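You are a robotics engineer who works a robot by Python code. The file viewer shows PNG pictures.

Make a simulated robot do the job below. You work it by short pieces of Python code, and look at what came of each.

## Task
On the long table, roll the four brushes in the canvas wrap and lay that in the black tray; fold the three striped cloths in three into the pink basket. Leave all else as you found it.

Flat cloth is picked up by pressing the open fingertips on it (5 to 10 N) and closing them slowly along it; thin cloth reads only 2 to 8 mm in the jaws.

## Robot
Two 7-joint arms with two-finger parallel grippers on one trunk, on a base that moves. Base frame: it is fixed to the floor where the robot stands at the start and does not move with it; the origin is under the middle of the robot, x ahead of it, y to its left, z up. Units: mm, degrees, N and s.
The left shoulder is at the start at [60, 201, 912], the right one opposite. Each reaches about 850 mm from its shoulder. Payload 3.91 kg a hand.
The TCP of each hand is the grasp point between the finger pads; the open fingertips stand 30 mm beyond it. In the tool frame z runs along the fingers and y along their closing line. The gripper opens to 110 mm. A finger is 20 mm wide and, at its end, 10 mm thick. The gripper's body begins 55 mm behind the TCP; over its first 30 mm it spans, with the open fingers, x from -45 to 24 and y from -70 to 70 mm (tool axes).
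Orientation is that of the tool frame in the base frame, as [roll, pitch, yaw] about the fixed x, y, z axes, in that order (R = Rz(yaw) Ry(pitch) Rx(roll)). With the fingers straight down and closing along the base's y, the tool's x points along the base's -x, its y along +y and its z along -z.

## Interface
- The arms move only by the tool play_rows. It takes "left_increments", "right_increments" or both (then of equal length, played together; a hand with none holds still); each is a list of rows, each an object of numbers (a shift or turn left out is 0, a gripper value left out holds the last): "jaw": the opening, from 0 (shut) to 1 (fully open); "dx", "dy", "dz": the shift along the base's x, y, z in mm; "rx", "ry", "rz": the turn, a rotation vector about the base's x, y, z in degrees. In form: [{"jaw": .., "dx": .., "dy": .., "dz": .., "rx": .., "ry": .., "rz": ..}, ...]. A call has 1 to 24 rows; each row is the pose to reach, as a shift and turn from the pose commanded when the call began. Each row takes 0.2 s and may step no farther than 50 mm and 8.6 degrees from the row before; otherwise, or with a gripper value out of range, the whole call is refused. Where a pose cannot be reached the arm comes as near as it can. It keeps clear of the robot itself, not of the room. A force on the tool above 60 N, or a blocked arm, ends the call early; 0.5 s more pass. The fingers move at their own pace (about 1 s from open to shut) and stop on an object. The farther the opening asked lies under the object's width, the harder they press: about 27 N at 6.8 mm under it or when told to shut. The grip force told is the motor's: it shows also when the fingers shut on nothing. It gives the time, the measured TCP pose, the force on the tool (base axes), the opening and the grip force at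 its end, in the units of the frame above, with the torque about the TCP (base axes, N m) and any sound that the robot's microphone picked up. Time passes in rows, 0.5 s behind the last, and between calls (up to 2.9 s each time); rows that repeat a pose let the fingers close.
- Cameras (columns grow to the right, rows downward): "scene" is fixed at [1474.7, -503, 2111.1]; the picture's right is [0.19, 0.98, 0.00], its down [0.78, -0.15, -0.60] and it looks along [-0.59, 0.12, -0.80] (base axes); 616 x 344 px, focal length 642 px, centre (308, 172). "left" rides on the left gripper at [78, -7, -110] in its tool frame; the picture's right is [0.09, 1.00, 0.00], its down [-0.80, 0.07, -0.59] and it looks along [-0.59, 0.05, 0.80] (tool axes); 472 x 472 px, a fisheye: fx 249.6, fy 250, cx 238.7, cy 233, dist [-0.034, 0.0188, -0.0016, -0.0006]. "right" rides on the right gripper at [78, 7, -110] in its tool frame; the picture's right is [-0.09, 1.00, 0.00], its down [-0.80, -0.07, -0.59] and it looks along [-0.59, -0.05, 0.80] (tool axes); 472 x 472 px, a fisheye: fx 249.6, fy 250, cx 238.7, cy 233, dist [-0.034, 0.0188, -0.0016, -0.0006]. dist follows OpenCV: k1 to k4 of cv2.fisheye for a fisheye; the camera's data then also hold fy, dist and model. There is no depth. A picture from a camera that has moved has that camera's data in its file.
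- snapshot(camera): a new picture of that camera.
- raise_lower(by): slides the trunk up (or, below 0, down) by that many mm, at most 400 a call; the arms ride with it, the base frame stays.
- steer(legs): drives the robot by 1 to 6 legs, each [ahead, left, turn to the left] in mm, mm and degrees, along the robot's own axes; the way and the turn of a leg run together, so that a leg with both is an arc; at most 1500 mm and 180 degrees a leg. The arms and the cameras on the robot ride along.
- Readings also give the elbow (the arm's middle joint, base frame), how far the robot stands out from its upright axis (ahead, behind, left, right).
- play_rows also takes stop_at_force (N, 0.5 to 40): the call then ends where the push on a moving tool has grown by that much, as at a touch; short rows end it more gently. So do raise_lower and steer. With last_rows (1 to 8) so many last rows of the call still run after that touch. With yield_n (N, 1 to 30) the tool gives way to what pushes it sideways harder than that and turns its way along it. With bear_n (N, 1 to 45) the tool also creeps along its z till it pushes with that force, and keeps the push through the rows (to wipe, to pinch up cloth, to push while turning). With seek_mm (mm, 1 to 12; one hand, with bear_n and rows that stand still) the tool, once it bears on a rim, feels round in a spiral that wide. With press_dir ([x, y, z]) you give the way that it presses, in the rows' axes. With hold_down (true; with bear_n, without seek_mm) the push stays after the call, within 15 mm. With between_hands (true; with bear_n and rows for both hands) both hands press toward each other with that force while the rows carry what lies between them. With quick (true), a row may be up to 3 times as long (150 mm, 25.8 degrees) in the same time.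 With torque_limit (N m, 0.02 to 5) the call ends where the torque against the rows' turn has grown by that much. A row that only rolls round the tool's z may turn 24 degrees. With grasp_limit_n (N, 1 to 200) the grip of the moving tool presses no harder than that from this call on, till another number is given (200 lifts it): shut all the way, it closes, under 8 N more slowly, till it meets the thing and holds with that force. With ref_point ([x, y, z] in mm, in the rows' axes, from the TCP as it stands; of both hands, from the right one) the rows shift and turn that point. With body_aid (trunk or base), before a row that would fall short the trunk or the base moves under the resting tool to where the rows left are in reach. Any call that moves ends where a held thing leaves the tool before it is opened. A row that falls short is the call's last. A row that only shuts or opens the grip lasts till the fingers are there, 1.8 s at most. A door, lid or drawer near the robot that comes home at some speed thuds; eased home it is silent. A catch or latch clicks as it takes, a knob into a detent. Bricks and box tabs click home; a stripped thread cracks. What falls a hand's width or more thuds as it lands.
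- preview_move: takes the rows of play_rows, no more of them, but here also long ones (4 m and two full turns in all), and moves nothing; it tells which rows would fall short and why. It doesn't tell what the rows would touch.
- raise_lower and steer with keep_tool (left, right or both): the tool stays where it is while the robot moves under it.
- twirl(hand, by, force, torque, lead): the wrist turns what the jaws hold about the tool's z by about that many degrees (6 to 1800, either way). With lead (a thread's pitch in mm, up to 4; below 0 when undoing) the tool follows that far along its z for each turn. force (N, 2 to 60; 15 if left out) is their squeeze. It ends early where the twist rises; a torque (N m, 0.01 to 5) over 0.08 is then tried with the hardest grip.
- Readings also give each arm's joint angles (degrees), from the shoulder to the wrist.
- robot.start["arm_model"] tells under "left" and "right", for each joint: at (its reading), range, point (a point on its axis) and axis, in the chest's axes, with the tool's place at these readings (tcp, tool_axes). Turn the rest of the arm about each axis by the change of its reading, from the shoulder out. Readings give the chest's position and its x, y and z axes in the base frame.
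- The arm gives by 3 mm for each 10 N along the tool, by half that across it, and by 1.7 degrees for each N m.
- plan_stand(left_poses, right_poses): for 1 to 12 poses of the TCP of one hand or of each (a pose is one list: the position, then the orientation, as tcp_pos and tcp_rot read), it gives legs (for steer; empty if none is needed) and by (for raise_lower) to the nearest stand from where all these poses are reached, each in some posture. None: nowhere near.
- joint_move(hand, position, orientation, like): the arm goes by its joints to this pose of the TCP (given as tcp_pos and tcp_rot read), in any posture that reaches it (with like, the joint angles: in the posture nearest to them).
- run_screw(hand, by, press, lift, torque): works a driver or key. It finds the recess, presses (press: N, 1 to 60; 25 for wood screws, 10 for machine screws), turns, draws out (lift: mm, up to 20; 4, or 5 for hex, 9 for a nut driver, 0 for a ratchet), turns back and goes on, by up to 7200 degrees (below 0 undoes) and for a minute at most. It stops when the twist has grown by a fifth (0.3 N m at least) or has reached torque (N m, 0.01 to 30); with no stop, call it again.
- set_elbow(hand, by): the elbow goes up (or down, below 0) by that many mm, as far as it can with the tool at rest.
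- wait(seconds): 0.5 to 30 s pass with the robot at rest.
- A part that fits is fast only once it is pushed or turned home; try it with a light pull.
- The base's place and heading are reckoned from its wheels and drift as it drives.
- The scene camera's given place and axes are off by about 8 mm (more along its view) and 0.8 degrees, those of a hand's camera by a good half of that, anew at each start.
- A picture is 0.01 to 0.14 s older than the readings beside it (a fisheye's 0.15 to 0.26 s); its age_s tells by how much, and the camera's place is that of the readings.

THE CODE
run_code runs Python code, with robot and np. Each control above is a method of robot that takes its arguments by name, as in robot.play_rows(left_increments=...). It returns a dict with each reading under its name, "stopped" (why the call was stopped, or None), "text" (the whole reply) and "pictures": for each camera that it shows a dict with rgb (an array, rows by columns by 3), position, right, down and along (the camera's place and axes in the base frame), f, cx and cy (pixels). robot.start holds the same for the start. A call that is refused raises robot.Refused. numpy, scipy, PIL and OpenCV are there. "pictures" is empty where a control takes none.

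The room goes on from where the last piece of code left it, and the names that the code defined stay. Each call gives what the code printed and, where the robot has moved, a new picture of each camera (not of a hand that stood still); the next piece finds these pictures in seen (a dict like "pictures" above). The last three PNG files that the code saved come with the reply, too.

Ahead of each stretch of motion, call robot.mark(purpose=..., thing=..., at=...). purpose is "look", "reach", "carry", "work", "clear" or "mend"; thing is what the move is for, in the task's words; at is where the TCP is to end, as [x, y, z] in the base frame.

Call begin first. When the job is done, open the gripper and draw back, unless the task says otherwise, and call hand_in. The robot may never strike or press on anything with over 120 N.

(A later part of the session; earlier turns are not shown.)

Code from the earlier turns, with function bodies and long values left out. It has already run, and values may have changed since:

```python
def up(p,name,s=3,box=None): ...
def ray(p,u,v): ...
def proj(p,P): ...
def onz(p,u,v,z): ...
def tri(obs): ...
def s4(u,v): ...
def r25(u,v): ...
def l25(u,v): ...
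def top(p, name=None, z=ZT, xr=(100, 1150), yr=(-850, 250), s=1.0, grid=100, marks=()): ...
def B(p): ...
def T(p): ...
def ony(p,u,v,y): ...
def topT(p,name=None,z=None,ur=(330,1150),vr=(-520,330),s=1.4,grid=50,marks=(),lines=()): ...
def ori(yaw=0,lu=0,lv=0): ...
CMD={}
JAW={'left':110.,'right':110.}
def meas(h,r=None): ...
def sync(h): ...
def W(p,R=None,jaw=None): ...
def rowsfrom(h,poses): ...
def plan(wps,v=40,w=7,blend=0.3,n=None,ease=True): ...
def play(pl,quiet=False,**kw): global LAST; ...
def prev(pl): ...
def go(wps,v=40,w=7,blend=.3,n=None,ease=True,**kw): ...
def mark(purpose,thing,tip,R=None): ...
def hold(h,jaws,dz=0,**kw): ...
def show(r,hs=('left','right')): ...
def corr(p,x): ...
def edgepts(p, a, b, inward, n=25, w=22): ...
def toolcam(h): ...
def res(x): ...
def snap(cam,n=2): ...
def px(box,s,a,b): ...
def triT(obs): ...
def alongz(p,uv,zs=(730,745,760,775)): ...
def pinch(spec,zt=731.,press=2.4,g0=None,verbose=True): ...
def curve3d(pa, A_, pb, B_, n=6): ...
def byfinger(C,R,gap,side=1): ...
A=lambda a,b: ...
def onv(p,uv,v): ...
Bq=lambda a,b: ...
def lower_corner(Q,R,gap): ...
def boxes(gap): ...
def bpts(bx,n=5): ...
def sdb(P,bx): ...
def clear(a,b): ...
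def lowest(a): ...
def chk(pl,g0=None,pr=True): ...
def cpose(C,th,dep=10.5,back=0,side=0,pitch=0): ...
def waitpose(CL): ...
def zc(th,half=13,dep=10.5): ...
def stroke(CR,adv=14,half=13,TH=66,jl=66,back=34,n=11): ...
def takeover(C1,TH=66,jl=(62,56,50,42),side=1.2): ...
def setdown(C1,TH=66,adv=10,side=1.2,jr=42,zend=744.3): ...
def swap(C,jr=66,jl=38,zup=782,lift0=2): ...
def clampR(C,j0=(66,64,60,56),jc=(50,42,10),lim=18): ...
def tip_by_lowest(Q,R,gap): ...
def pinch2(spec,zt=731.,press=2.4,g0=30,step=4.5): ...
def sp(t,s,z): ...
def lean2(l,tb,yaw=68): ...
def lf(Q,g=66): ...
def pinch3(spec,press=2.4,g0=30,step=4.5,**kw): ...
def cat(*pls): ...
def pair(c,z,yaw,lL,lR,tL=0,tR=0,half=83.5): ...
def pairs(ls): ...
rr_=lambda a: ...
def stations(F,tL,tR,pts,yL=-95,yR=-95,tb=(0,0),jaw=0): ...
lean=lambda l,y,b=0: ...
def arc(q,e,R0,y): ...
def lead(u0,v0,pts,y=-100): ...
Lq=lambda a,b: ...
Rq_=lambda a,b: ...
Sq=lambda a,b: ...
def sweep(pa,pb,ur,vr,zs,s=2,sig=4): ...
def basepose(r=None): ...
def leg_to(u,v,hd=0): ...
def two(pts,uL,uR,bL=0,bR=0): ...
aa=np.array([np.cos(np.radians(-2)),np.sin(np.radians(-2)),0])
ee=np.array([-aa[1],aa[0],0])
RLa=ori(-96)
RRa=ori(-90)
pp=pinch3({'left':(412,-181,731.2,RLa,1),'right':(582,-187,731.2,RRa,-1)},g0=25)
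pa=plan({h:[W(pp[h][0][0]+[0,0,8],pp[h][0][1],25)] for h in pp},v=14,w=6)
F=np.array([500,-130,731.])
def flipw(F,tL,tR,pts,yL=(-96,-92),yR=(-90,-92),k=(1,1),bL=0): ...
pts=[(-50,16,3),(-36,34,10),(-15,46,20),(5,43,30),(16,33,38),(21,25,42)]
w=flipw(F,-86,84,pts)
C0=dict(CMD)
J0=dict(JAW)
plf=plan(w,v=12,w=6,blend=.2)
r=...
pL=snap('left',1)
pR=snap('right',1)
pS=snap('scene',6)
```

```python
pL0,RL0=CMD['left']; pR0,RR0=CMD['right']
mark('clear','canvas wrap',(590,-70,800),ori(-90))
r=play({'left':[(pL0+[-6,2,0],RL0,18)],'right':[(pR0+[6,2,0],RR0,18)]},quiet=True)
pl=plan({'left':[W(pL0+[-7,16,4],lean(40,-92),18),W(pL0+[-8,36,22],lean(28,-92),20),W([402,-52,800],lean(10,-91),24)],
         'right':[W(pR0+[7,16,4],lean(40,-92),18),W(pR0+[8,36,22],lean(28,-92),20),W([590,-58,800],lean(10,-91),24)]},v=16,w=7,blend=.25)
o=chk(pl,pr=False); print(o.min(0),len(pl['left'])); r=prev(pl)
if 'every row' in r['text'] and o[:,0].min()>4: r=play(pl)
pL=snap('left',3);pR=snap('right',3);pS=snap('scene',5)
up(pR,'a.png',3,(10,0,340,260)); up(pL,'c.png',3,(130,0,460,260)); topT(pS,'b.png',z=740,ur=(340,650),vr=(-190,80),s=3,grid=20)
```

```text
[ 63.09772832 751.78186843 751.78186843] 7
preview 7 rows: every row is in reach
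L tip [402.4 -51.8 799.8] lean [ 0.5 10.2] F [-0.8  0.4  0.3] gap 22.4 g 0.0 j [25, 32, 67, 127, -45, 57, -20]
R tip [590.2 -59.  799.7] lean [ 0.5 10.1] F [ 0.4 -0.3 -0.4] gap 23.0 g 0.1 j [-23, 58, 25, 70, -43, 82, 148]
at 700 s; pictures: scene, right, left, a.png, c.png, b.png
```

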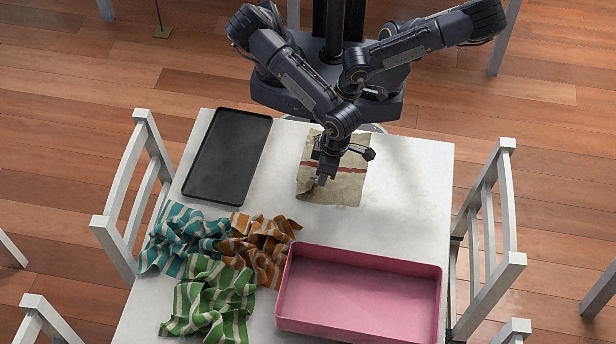

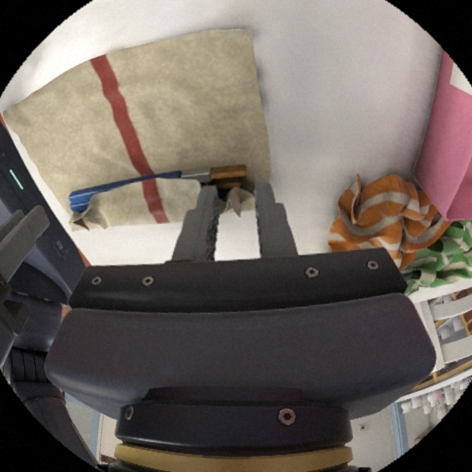

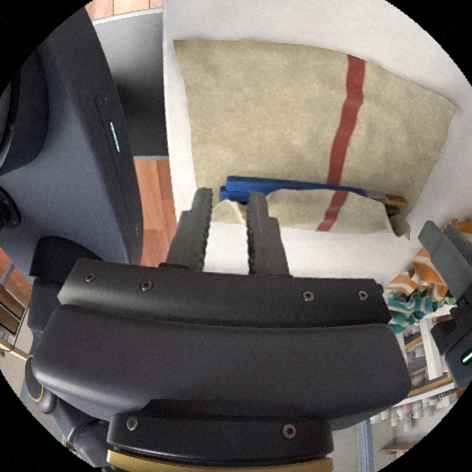

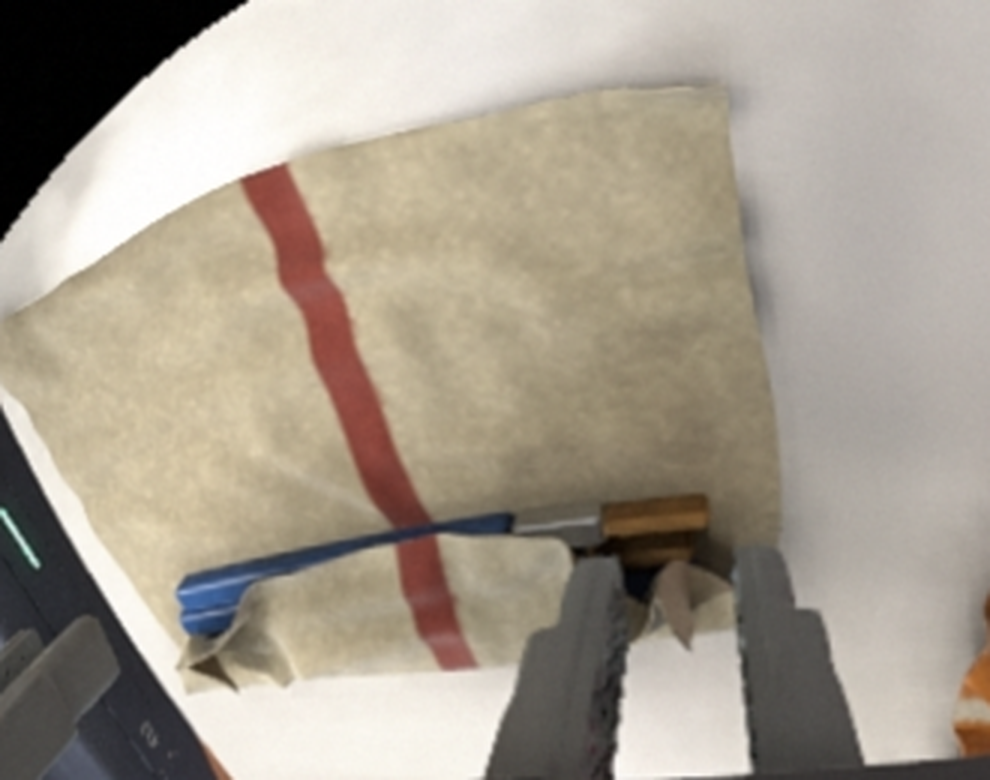

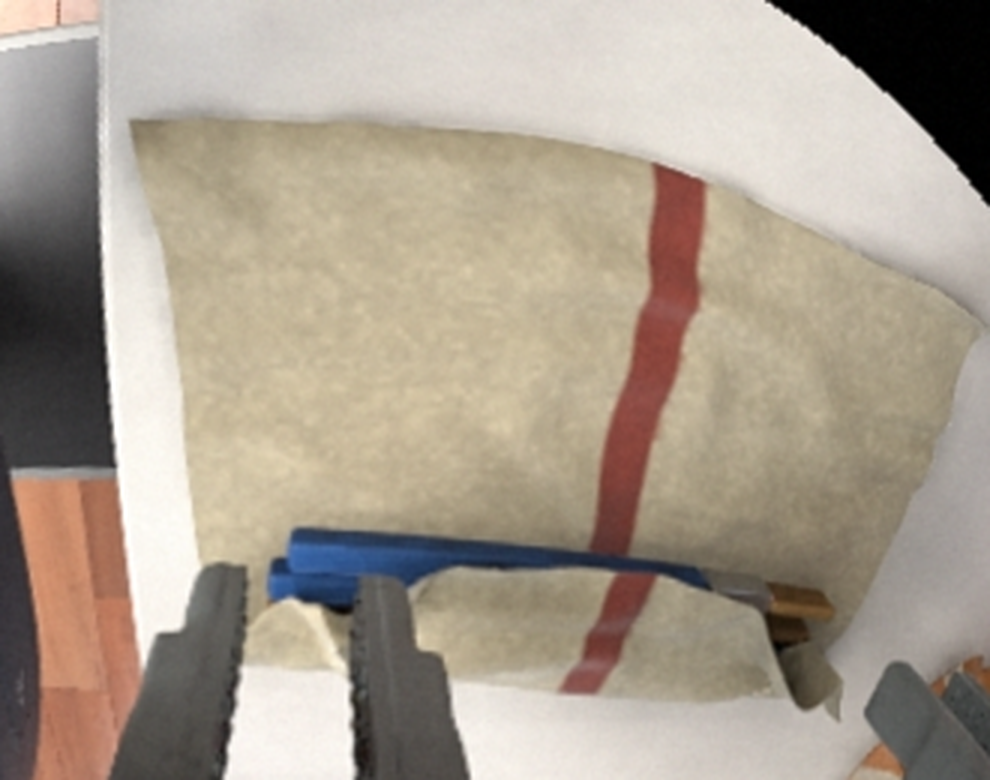

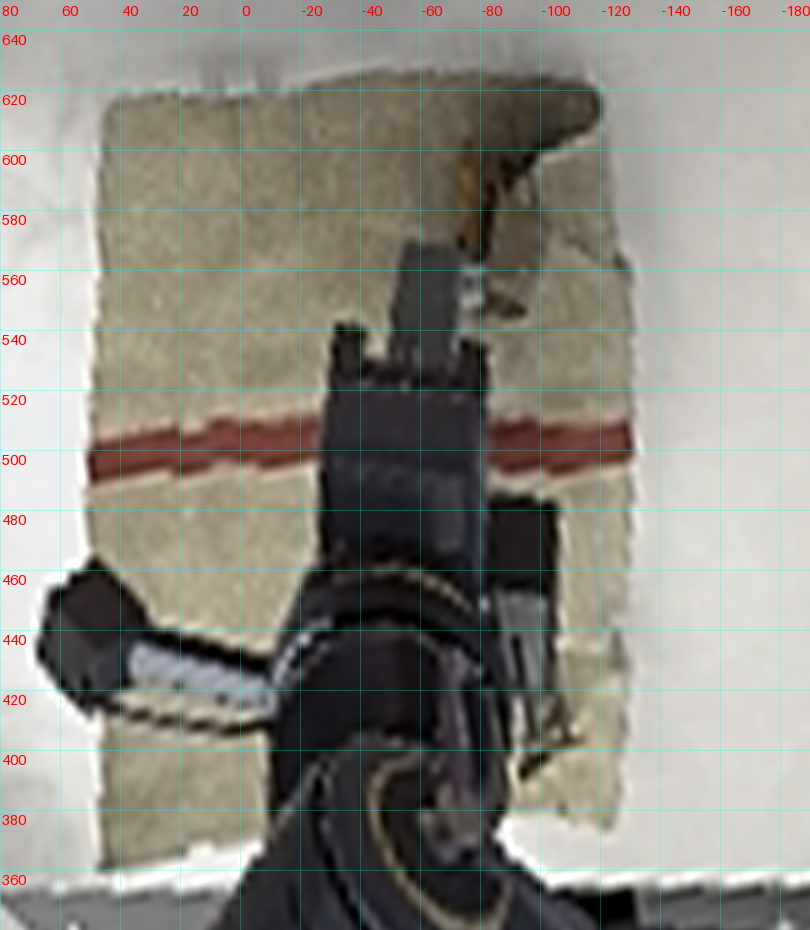

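```python
topT(pL,'a.png',z=746,ur=(350,520),vr=(-160,-40),s=5.5,grid=10)
topT(pR,'b.png',z=746,ur=(480,650),vr=(-160,-40),s=5.5,grid=10)
topT(pR,'c.png',z=731,ur=(340,660),vr=(-160,90),s=3,grid=20)
```

```text
at 700 s; pictures: a.png, b.png, c.png
```

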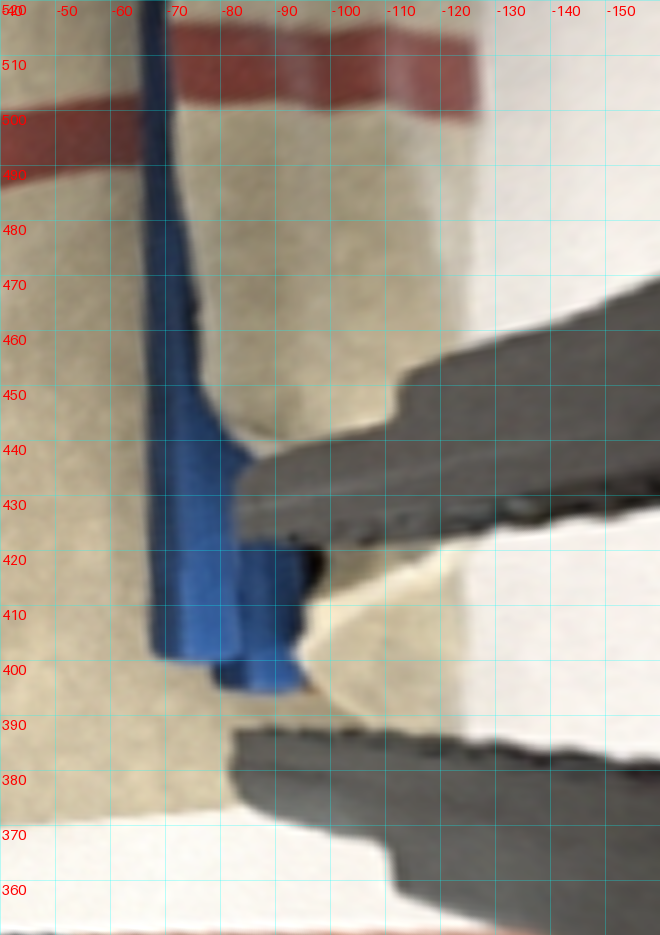

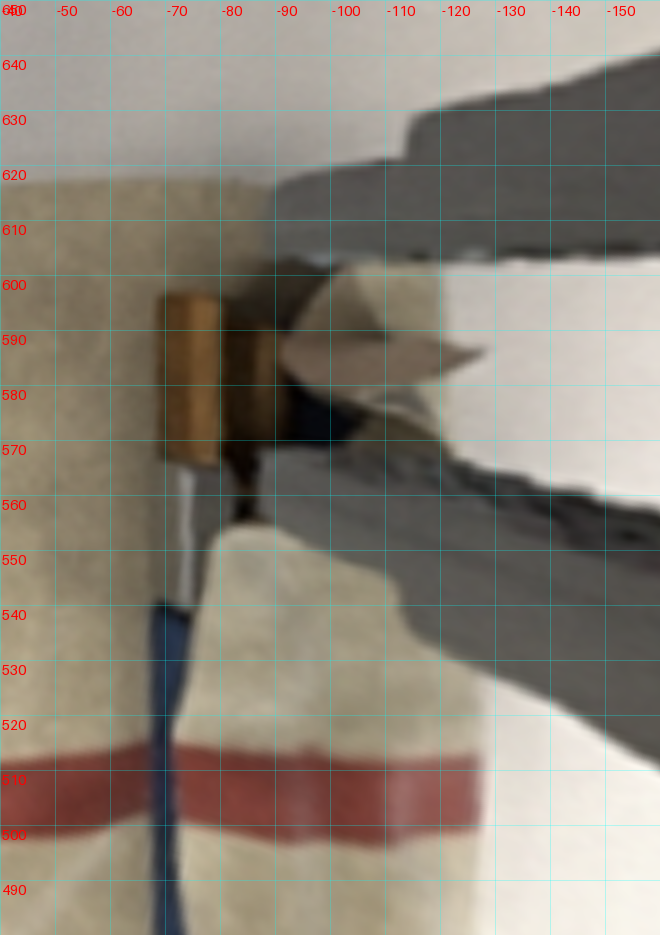

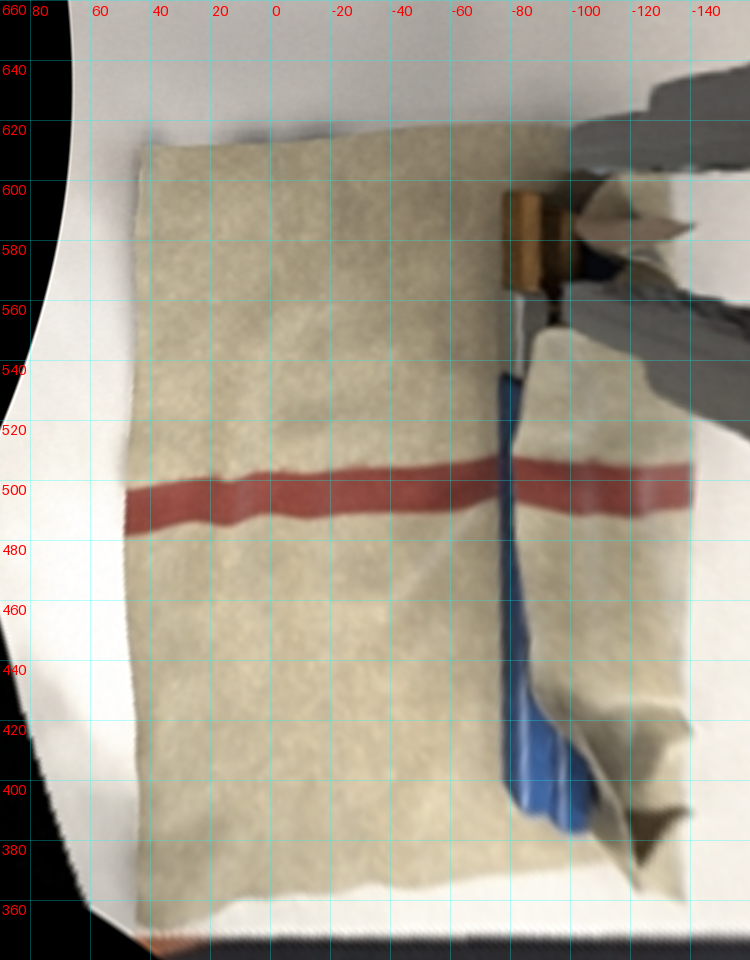

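```python
sync('left'); sync('right')
aa=np.array([1.,0,0]); ee=np.array([0,1.,0])
mark('work','canvas wrap',(578,-60,749),ori(-90))
def lw(u,pts): return [W([u+du,v,z],lean(l,-90),j) for du,v,z,l,j in pts]
ptsS=[(0,-110,790,8,8),(0,-142,770,6,5),(0,-140,751,6,5),(0,-110,749.5,5,5),(0,-72,749,4,5)]
pl=plan({'left':lw(410,ptsS),'right':lw(578,ptsS)},v=16,w=6,blend=.2)
o=chk(pl,pr=False); print(o.min(0),len(pl['left'])); r=prev(pl)
if 'every row' in r['text'] and o[:,0].min()>4:
    r=play(pl,quiet=True)
    mark('reach','canvas wrap',(585,35,731),ori(-90))
    pl=plan({'left':[W([406,-50,760],ori(-90),12),W([385,25,768],ori(-90),25)],'right':[W([579,-50,760],ori(-90),12),W([583,25,768],ori(-90),25)]},v=24)
    r=play(pl)
pL=snap('left',3);pR=snap('right',3);pS=snap('scene',5)
topT(pL,'a.png',z=731.5,ur=(335,520),vr=(-150,70),s=4.4,grid=10)
topT(pR,'c.png',z=731.5,ur=(470,650),vr=(-150,70),s=4.4,grid=10)
topT(pS,'b.png',z=742,ur=(340,650),vr=(-190,80),s=3,grid=20)
```

```text
[ 48.         748.30243526 748.30243526] 14
preview 14 rows: every row is in reach
L tip [384.6  25.  767.5] lean [-0.2 -0.1] F [-0.1  0.1 -0.1] gap 25.3 g 0.0 j [28, 25, 60, 135, -49, 56, -22]
R tip [582.8  25.2 767.9] lean [-0.1  0. ] F [ 0.1 -0.2 -0.3] gap 23.7 g 0.1 j [-25, 64, 28, 67, -42, 73, 152]
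at 705 s; pictures: scene, right, left, a.png, c.png, b.png
```

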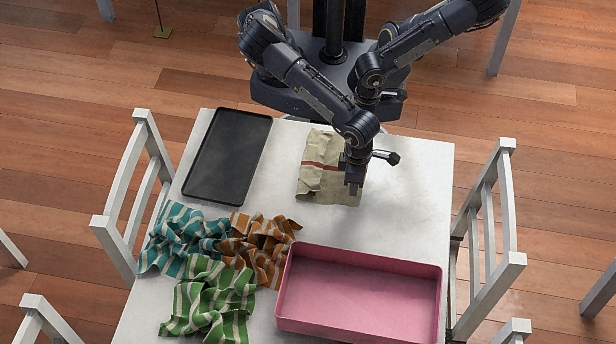

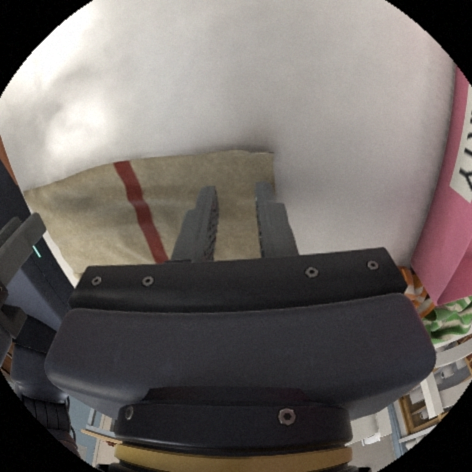

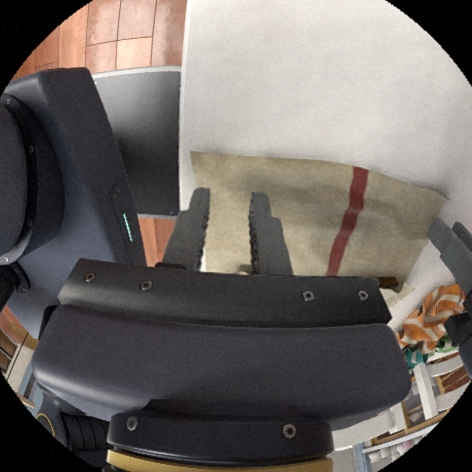

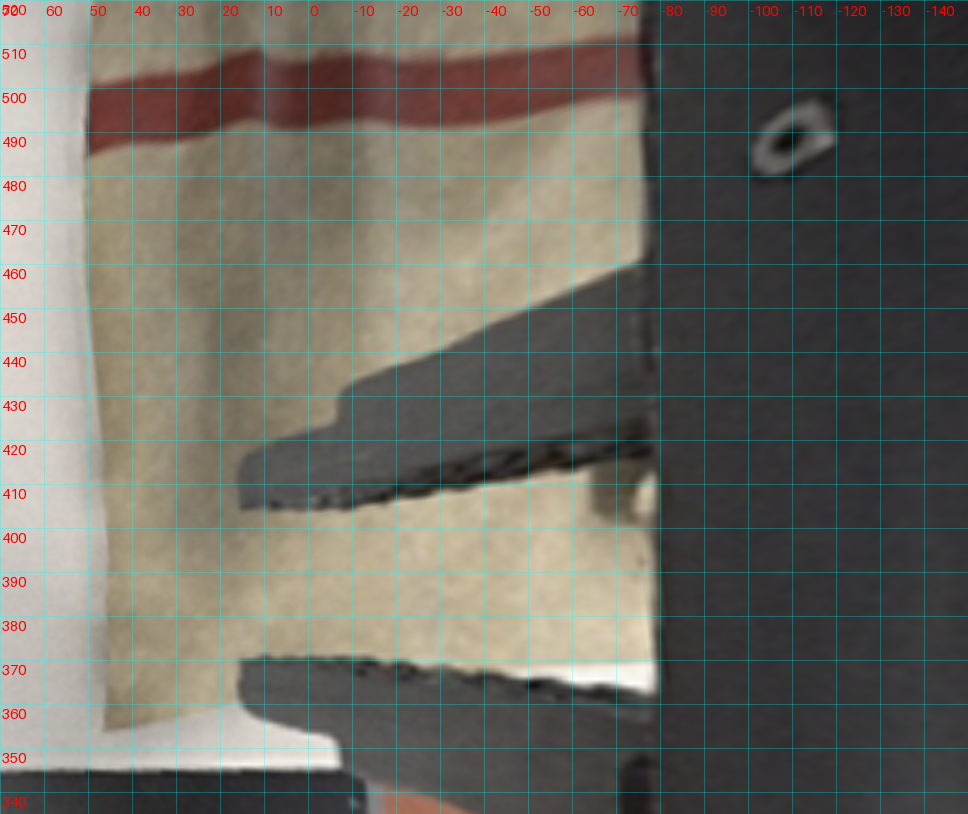

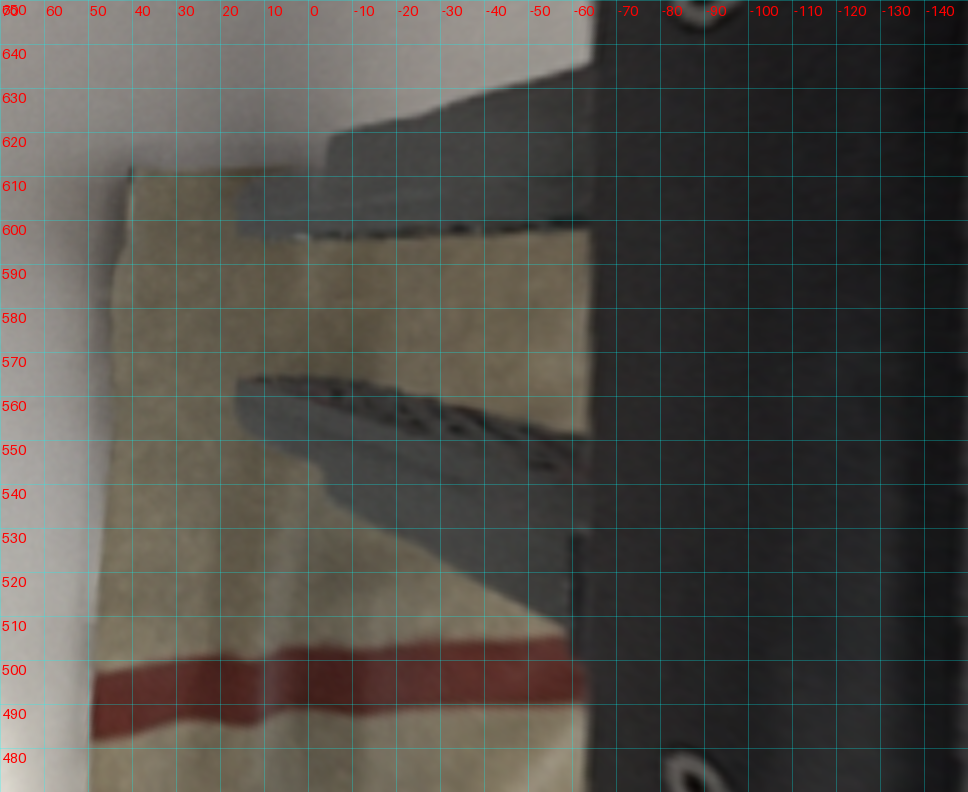

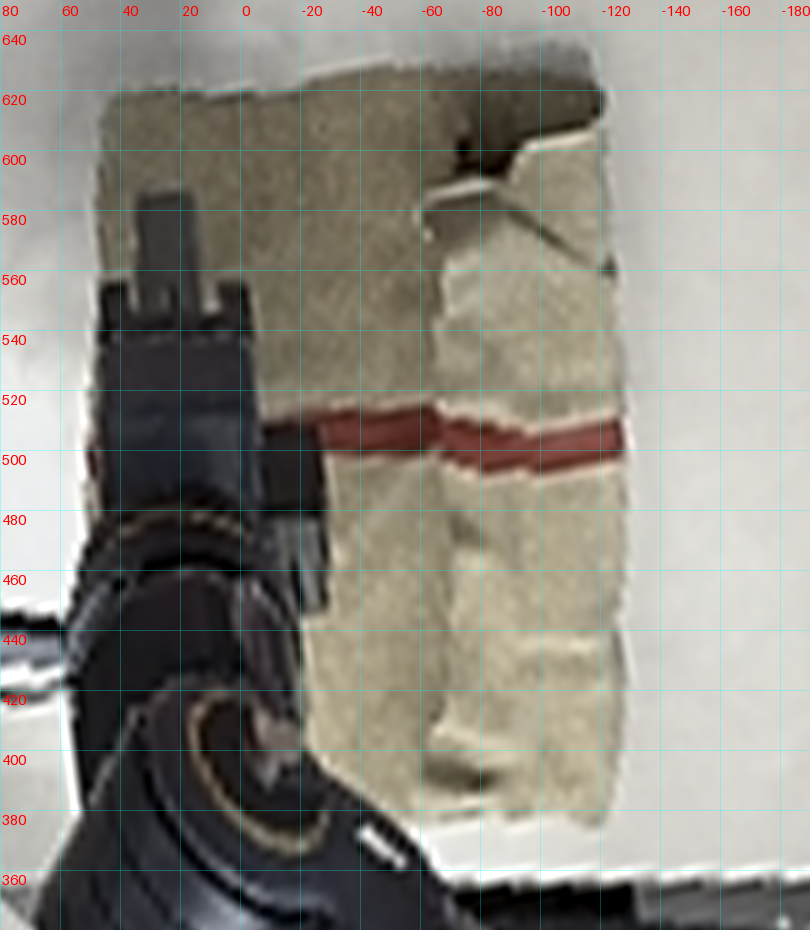

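```python
sync('left'); sync('right')
RLa=ori(-90); RRa=ori(-92)
pp=pinch3({'left':(394,38.5,731.,RLa,1),'right':(573,36.5,731.,RRa,-1)},g0=25)
pa=plan({h:[W(pp[h][0][0]+[0,0,8],pp[h][0][1],25)] for h in pp},v=14,w=6)
pts=[(-102,24,-3),(-74,62,-10),(-30,88,-18),(16,84,-27),(50,56,-35),(67,29,-40),(73,14,-41)]
w={'left':[],'right':[]}
for i,(s,z,l) in enumerate(pts):
    f=min(1,(i+1)/6)
    w['left'].append(W([394+14*f,-74-s+1.5*(1-f),731+z],lean(l,-90,0),0))
    w['right'].append(W([573+13*f,-74-s,731+z],lean(l,-92+2*f,0),0))
C0=dict(CMD); J0=dict(JAW)
for h in pp: CMD[h]=pp[h][-1][:2]; JAW[h]=0
plf=plan(w,v=18,w=6,blend=.2)
CMD.update(C0); JAW.update(J0)
print(chk(cat(pa,pp),pr=False).min(0),chk(plf,{'left':2,'right':2},pr=False).min(0),len(plf['left']))
r=prev(cat(pa,pp,plf))
if 'every row' in r['text']:
    r=play(cat(pa,pp),grasp_limit_n=200)
    if min(r['left_finger_gap'],r['right_finger_gap'])>1.3:
        mark('work','canvas wrap',plf['right'][-1][0],plf['right'][-1][1])
        r=play(plf); print(T(r['right_elbow']),T(r['left_elbow']))
pL=snap('left',1);pR=snap('right',1);pS=snap('scene',3)
up(pR,'a.png',3,(10,40,340,280)); up(pL,'c.png',3,(130,40,460,280)); up(pS,'s.png',6,(230,100,380,230))
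```

```text
[ 61.12824971 728.5        728.5       ] [ 58.         737.10516785 737.09933115] 17
preview 29 rows: every row is in reach
L tip [392.2  37.8 731.2] lean [0.1 0.1] F [-2.6  1.  10. ] gap 2.6 g 4.0 j [29, 31, 54, 136, -59, 52, -19]
R tip [575.6  36.7 731.2] lean [-0.3 -0.3] F [ 2.1 -0.2  5.7] gap 1.6 g 26.7 j [-25, 68, 27, 68, -44, 69, 156]
L tip [ 407.8 -147.2  745.7] lean [  0.2 -40.8] F [ 0.9 -0.6 -1.2] gap 2.2 g 3.2 j [-34, 70, 33, 89, -51, 100, 3]
R tip [ 586.7 -146.6  745.5] lean [ -0.3 -41.1] F [ 0.1  0.6 -0.4] gap 1.6 g 27.0 j [33, 54, 50, 99, -28, 41, 113]
[ 394.04271518 -515.38368097 1048.        ] [ 422.32498839  -32.47466985 1085.        ]
at 713 s; pictures: scene, right, left, a.png, c.png, s.png
```

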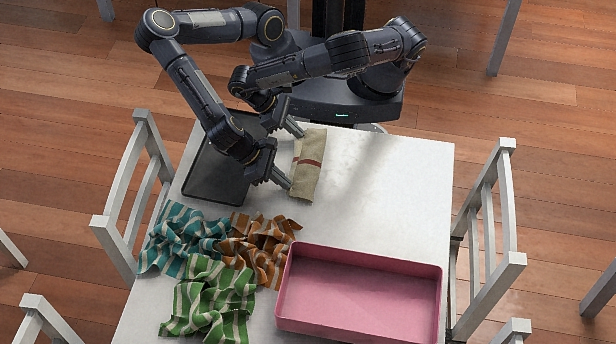

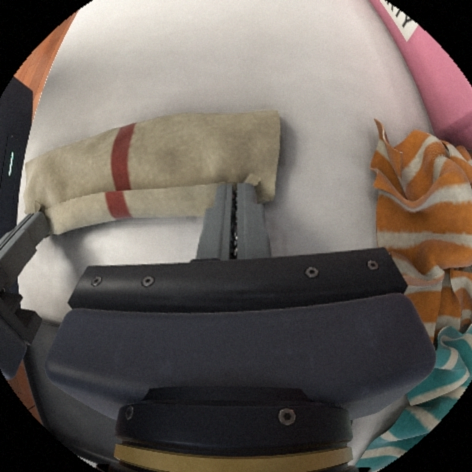

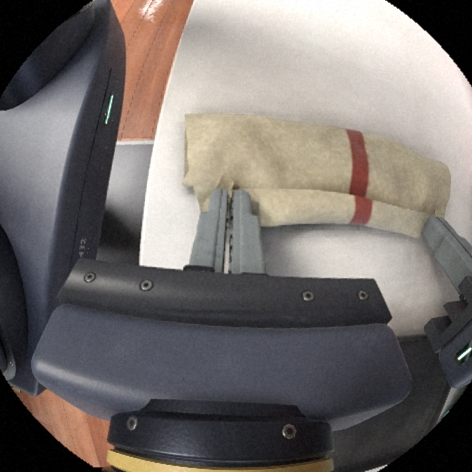

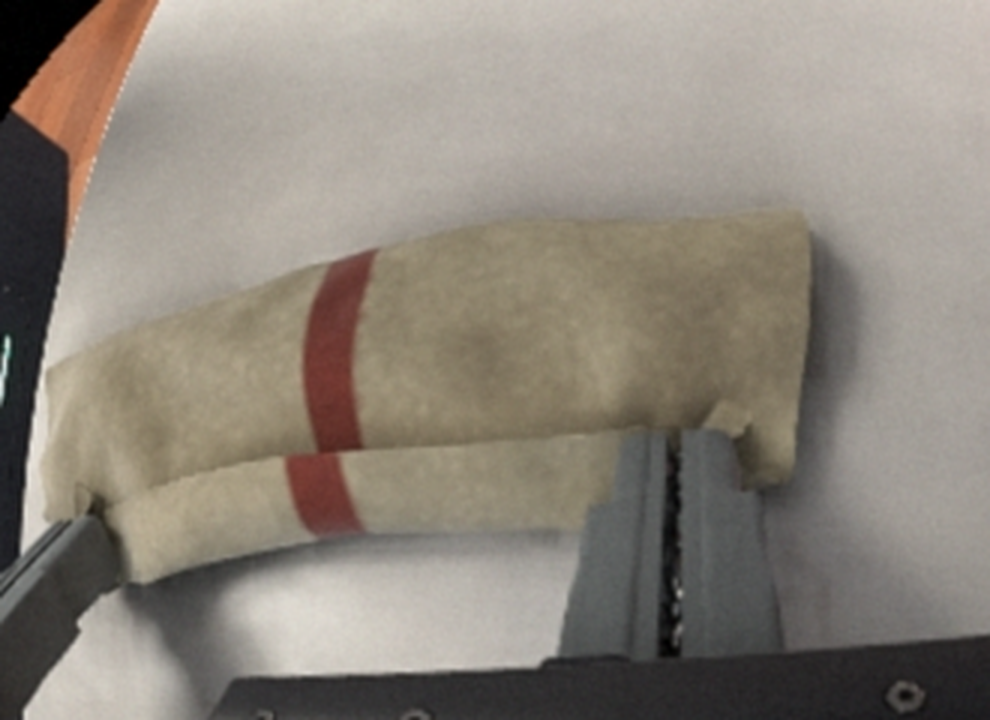

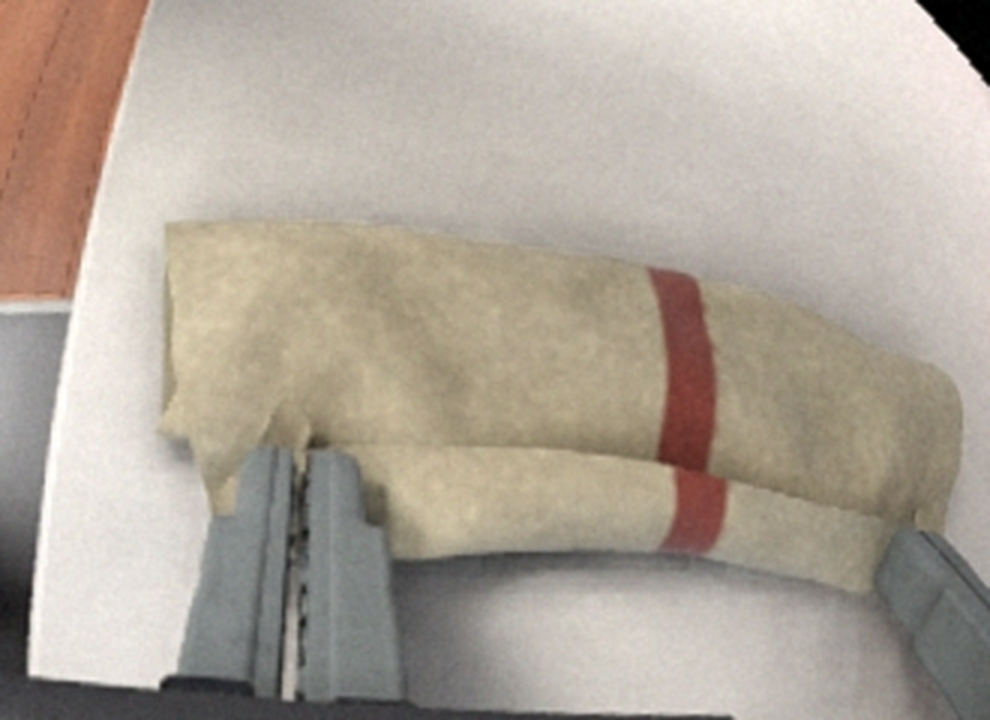

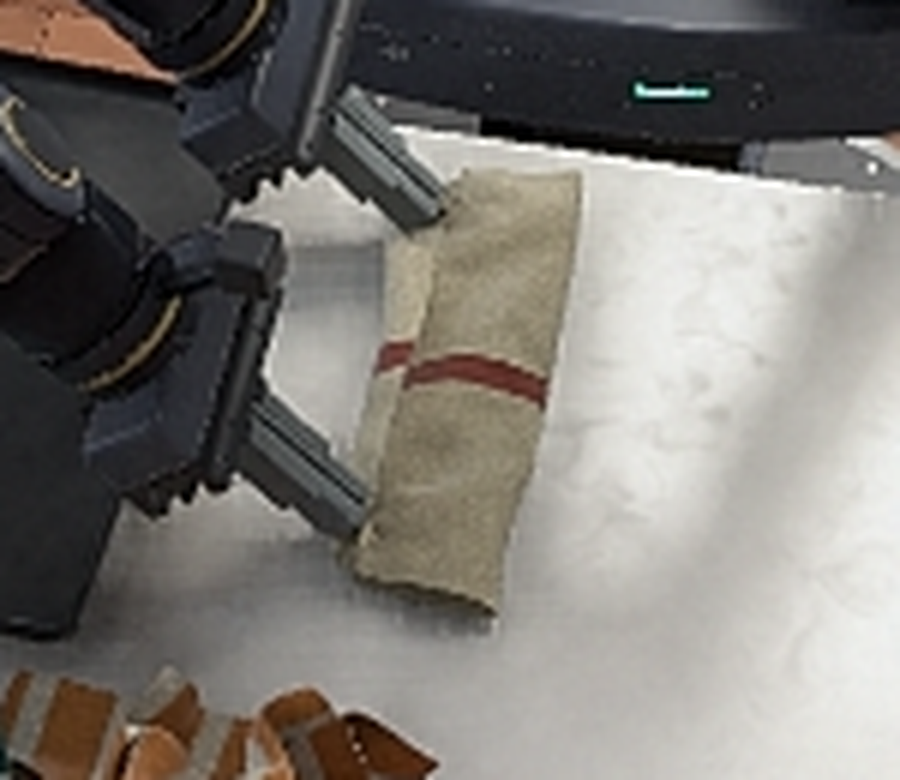

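```python
pS=snap('scene',6); pR=snap('right',2); pL=snap('left',2)
topT(pS,'a.png',z=738,ur=(350,640),vr=(-190,-20),s=3.4,grid=10)
Z,C=sweep(pL,pR,(370,630),(-180,-50),np.arange(728,775,1.),sig=2.5)
vs=np.arange(-56,-176,-6)
print('v   ',' '.join('%4d'%v for v in vs))
for u in range(610,380,-20):
    print(u,' ',' '.join(('%4d'%Z[int((630-u)*2),int((-50-v)*2)] if C[int((630-u)*2),int((-50-v)*2)]>.5 else '   .') for v in vs))
topT(pR,'b.png',z=745,ur=(440,640),vr=(-190,-20),s=4,grid=10)
```

```text
v     -56  -62  -68  -74  -80  -86  -92  -98 -104 -110 -116 -122 -128 -134 -140 -146 -152 -158 -164 -170
610      .    .    .    .    .    .  751    .    .    .    .    .  740    .    .    .    .  766  757    .
590      .    .    .    .  734    .    .    .  770    .    .    .  732  745    .  741  737  763    .  754
570      .    .  745  752    .    .  761  767    .    .  747  750  748  746  744    .    .    .    .    .
550      .    .    .  769  730    .  740  772    .    .    .    .    .    .  739  745  739  748  763  736
530      .    .    .    .  731    .  729    .    .    .  752  751  749    .  772  770  746  753  770  774
510      .    .  740  748    .  748  749  751  752  753  752  751  748  761  756  753  728  746  734  763
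490      .  733  761  730    .  768  750  752  753  753  752  749    .  762  756  754  728  735  746  739
470      .    .  756    .    .    .  750  764    .    .    .  736  738  741  754  765  732  732  733  731
450      .  767  728    .  765  774    .    .    .    .    .  746  737  745  749    .  736  739  743  774
430      .  733    .  754  759    .  748  748  749  751    .  750  751  744  748  749  748    .  762  745
410    735  741  741    .  769    .    .    .    .  751  748  769  769  746    .  733  774    .    .    .
390    742  732    .  761  738    .    .    .    .    .  751  752  753    .    .    .    .    .    .    .
at 713 s; pictures: a.png, b.png
```

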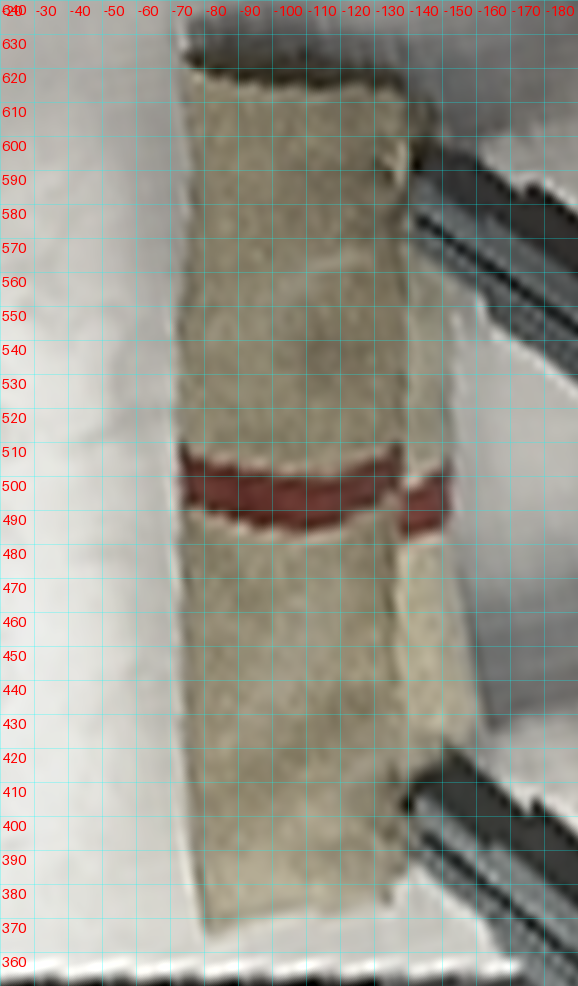

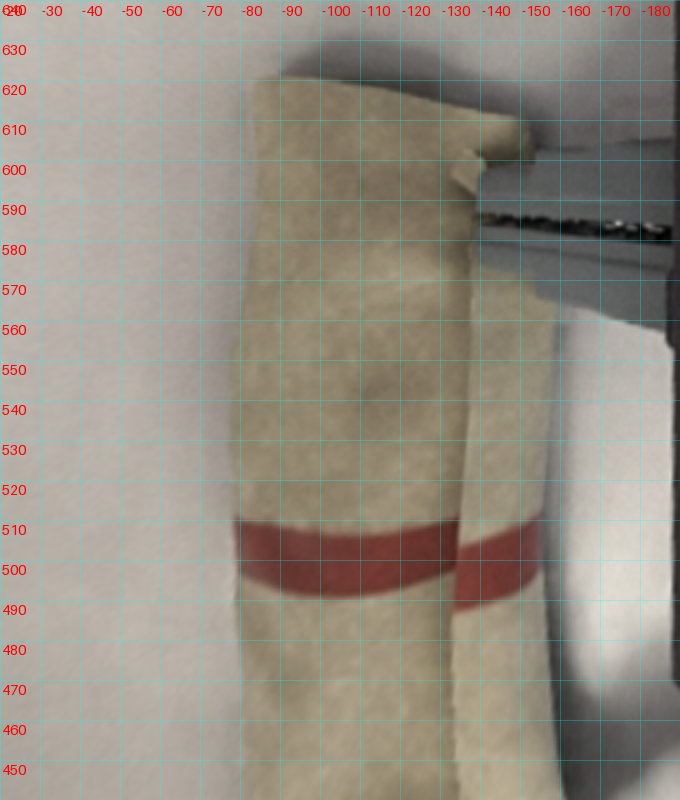

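```python
(pL0,RL0),(pR0,RR0)=CMD['left'],CMD['right']
mark('clear','canvas wrap',pR0+[0,0,45],RR0)
r=play({'left':[(pL0+[-5,-1,-1],RL0,20)],'right':[(pR0+[5,-1,-1],RR0,20)]},quiet=True)
pl=plan({'left':[W(pL0+[-6,-14,6],lean(-39,-90),20),W(pL0+[-7,-28,18],lean(-35,-90),20),W(pL0+[-7,-22,50],lean(-20,-90),20)],
         'right':[W(pR0+[6,-14,6],lean(-39,-90),20),W(pR0+[7,-28,18],lean(-35,-90),20),W(pR0+[7,-22,50],lean(-20,-90),20)]},v=16,w=7,blend=.25)
o=chk(pl,pr=False); print(o.min(0),len(pl['left'])); r=prev(pl)
if 'every row' in r['text'] and o[:,0].min()>4: r=play(pl)
pL=snap('left',3);pR=snap('right',3);pS=snap('scene',6)
up(pR,'a.png',3,(10,40,340,280)); up(pL,'c.png',3,(130,40,460,280)); topT(pS,'b.png',z=738,ur=(350,640),vr=(-220,-40),s=3.4,grid=10)
```

```text
[ 69.08664442 741.43706296 741.43706296] 6
preview 6 rows: every row is in reach
L tip [ 400.8 -168.7  795.2] lean [ -0.1 -20.2] F [ 0.7 -0.7 -1.1] gap 20.2 g 0.0 j [-27, 56, 42, 97, -48, 88, 2]
R tip [ 593.4 -169.1  796. ] lean [ -0.1 -20.2] F [ 0.1  0.  -0.3] gap 19.5 g 0.0 j [17, 43, 43, 93, -33, 57, 127]
at 716 s; pictures: scene, right, left, a.png, c.png, b.png
```

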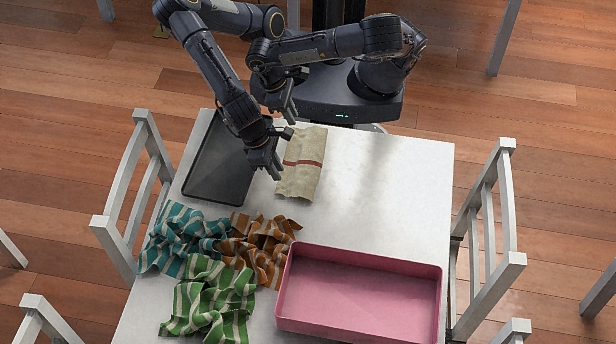

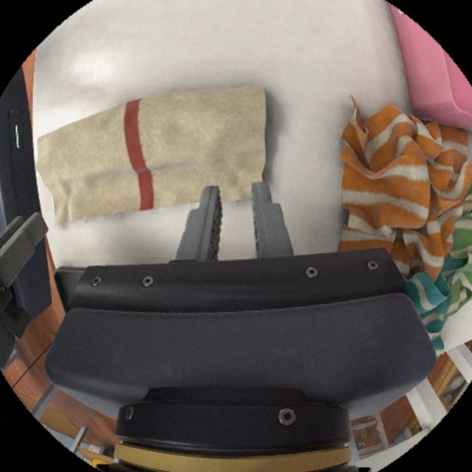

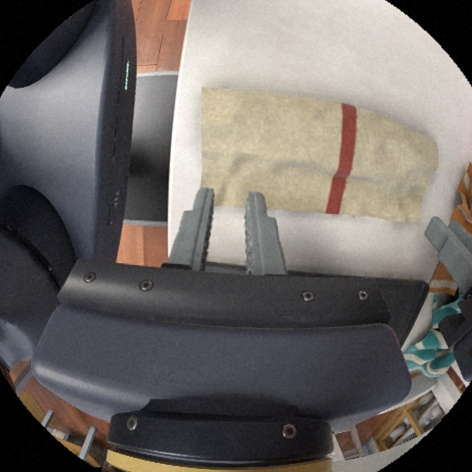

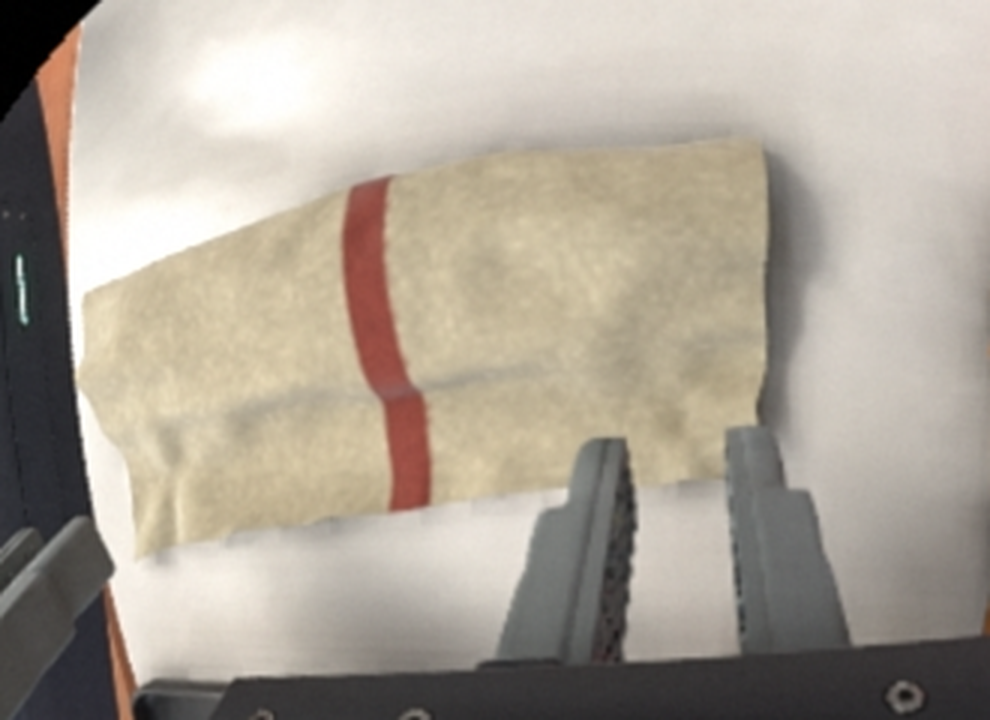

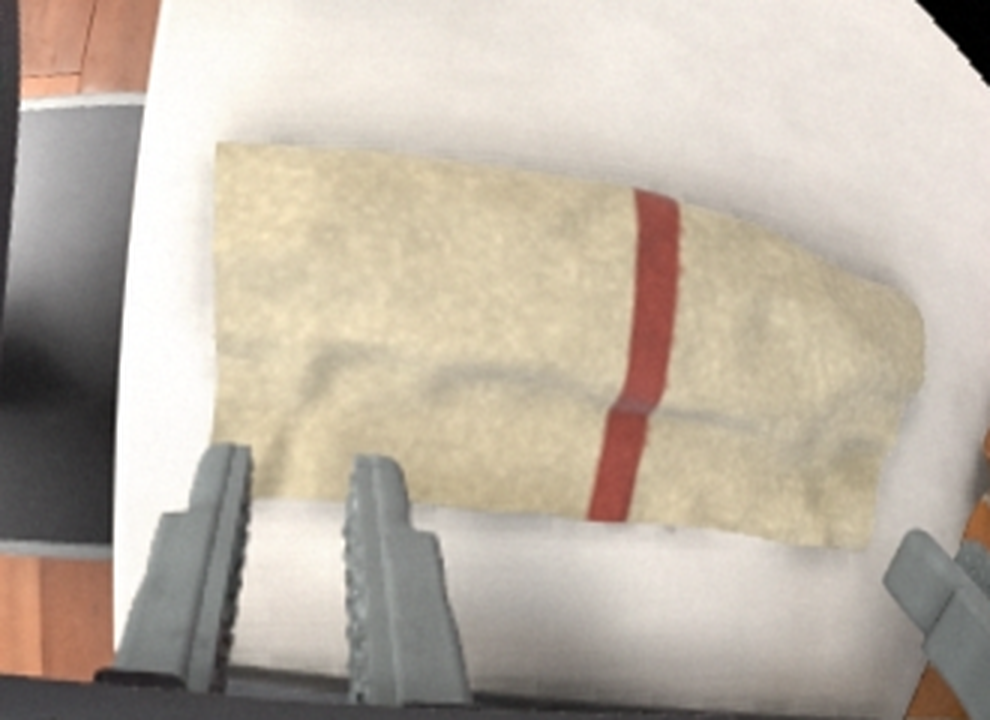

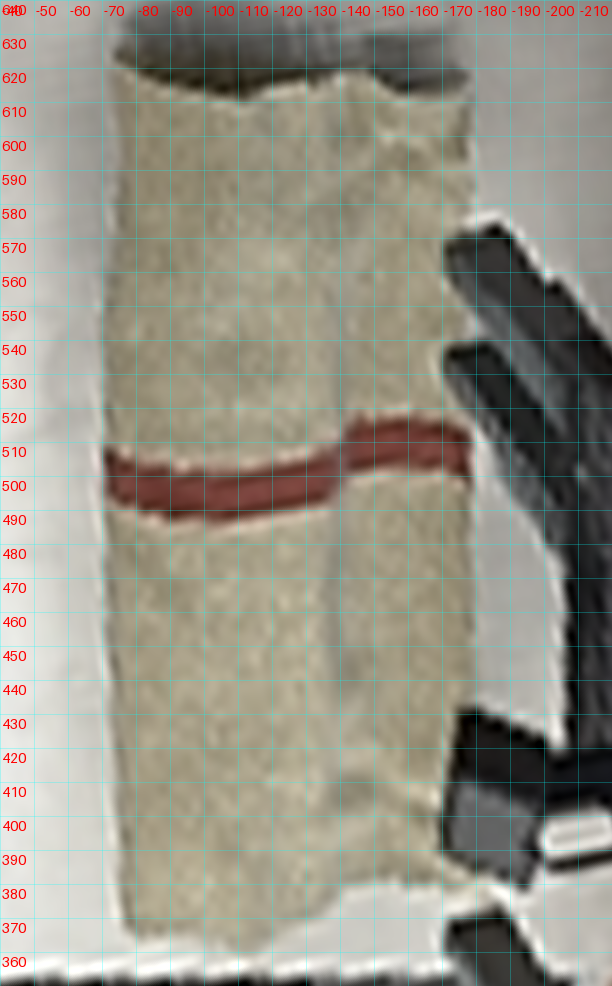

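```python
sync('left'); sync('right')
Rc=ori(0.3)
mark('reach','canvas wrap with the four brushes',(497,-104,732.6),Rc)
pl=plan({'left':[W([398,-100,825],ori(-80,0,-8),20),W([410,20,850],ori(-60,0,0),10),W([430,100,860],ori(-40),0),W([432,108,860],ori(-36),0)],
         'right':[W([585,-155,800],ori(-72,0,-12),34),W([550,-125,800],ori(-38,0,-4),60),W([503,-105,785],ori(-4),72),W([497,-104,764],Rc,72)]},v=36,w=8.3,blend=.3)
o=chk(pl,pr=False); print(o.min(0),len(pl['left'])); r=prev(pl)
if 'every row' in r['text'] and o[:,0].min()>8: r=play(pl)
pB=snap('right',4); up(pB,'r.png',2)
Z,C=sweep(pR,pB,(400,560),(-180,-50),np.arange(728,765,1.),sig=4)
vs=np.arange(-56,-176,-6)
print('v   ',' '.join('%4d'%v for v in vs))
for u in range(550,410,-20):
    print(u,' ',' '.join(('%4d'%Z[int((560-u)*2),int((-50-v)*2)] if C[int((560-u)*2),int((-50-v)*2)]>.5 else '   .') for v in vs))
topT(pB,'b.png',z=741,ur=(370,580),vr=(-200,-30),s=4.4,grid=10)
```

```text
[ 40.4477118  798.67986199 764.        ] 13
preview 13 rows: every row is in reach
L tip [432.3 108.2 860.3] lean [-0.1  0.1] F [-0.3  0.1 -0.2] gap 0.0 g 19.8 j [32, 2, 44, 120, -23, 65, -14]
R tip [ 497.1 -103.6  762.8] lean [-0.  0.] F [ 0.2 -0.2 -0.5] gap 72.3 g 0.1 j [1, 51, 49, 104, -57, 69, 76]
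v     -56  -62  -68  -74  -80  -86  -92  -98 -104 -110 -116 -122 -128 -134 -140 -146 -152 -158 -164 -170
550      .    .    .  732  747    .    .    .    .  748    .    .    .  743    .    .    .    .    .    .
530      .    .    .    .    .  748  749  750  750  750  749  748  747  746    .    .    .    .    .    .
510      .    .    .    .  746  748  749  750  750  750  749  748  747  746    .  735  734    .    .  733
490      .    .    .    .  745  747  749  749  750  750  749  748  748  746    .  734  734  734  733  733
470      .    .    .    .    .    .  749  749  750  750  749  748  748    .  737    .  732  733  732  732
450      .    .  755    .    .    .    .  750    .    .    .    .    .  741  737  736    .  732    .  731
430      .  751    .    .    .    .    .    .  750    .    .  749    .    .  739  737    .  732    .    .
at 720 s; pictures: scene, right, left, r.png, b.png
```

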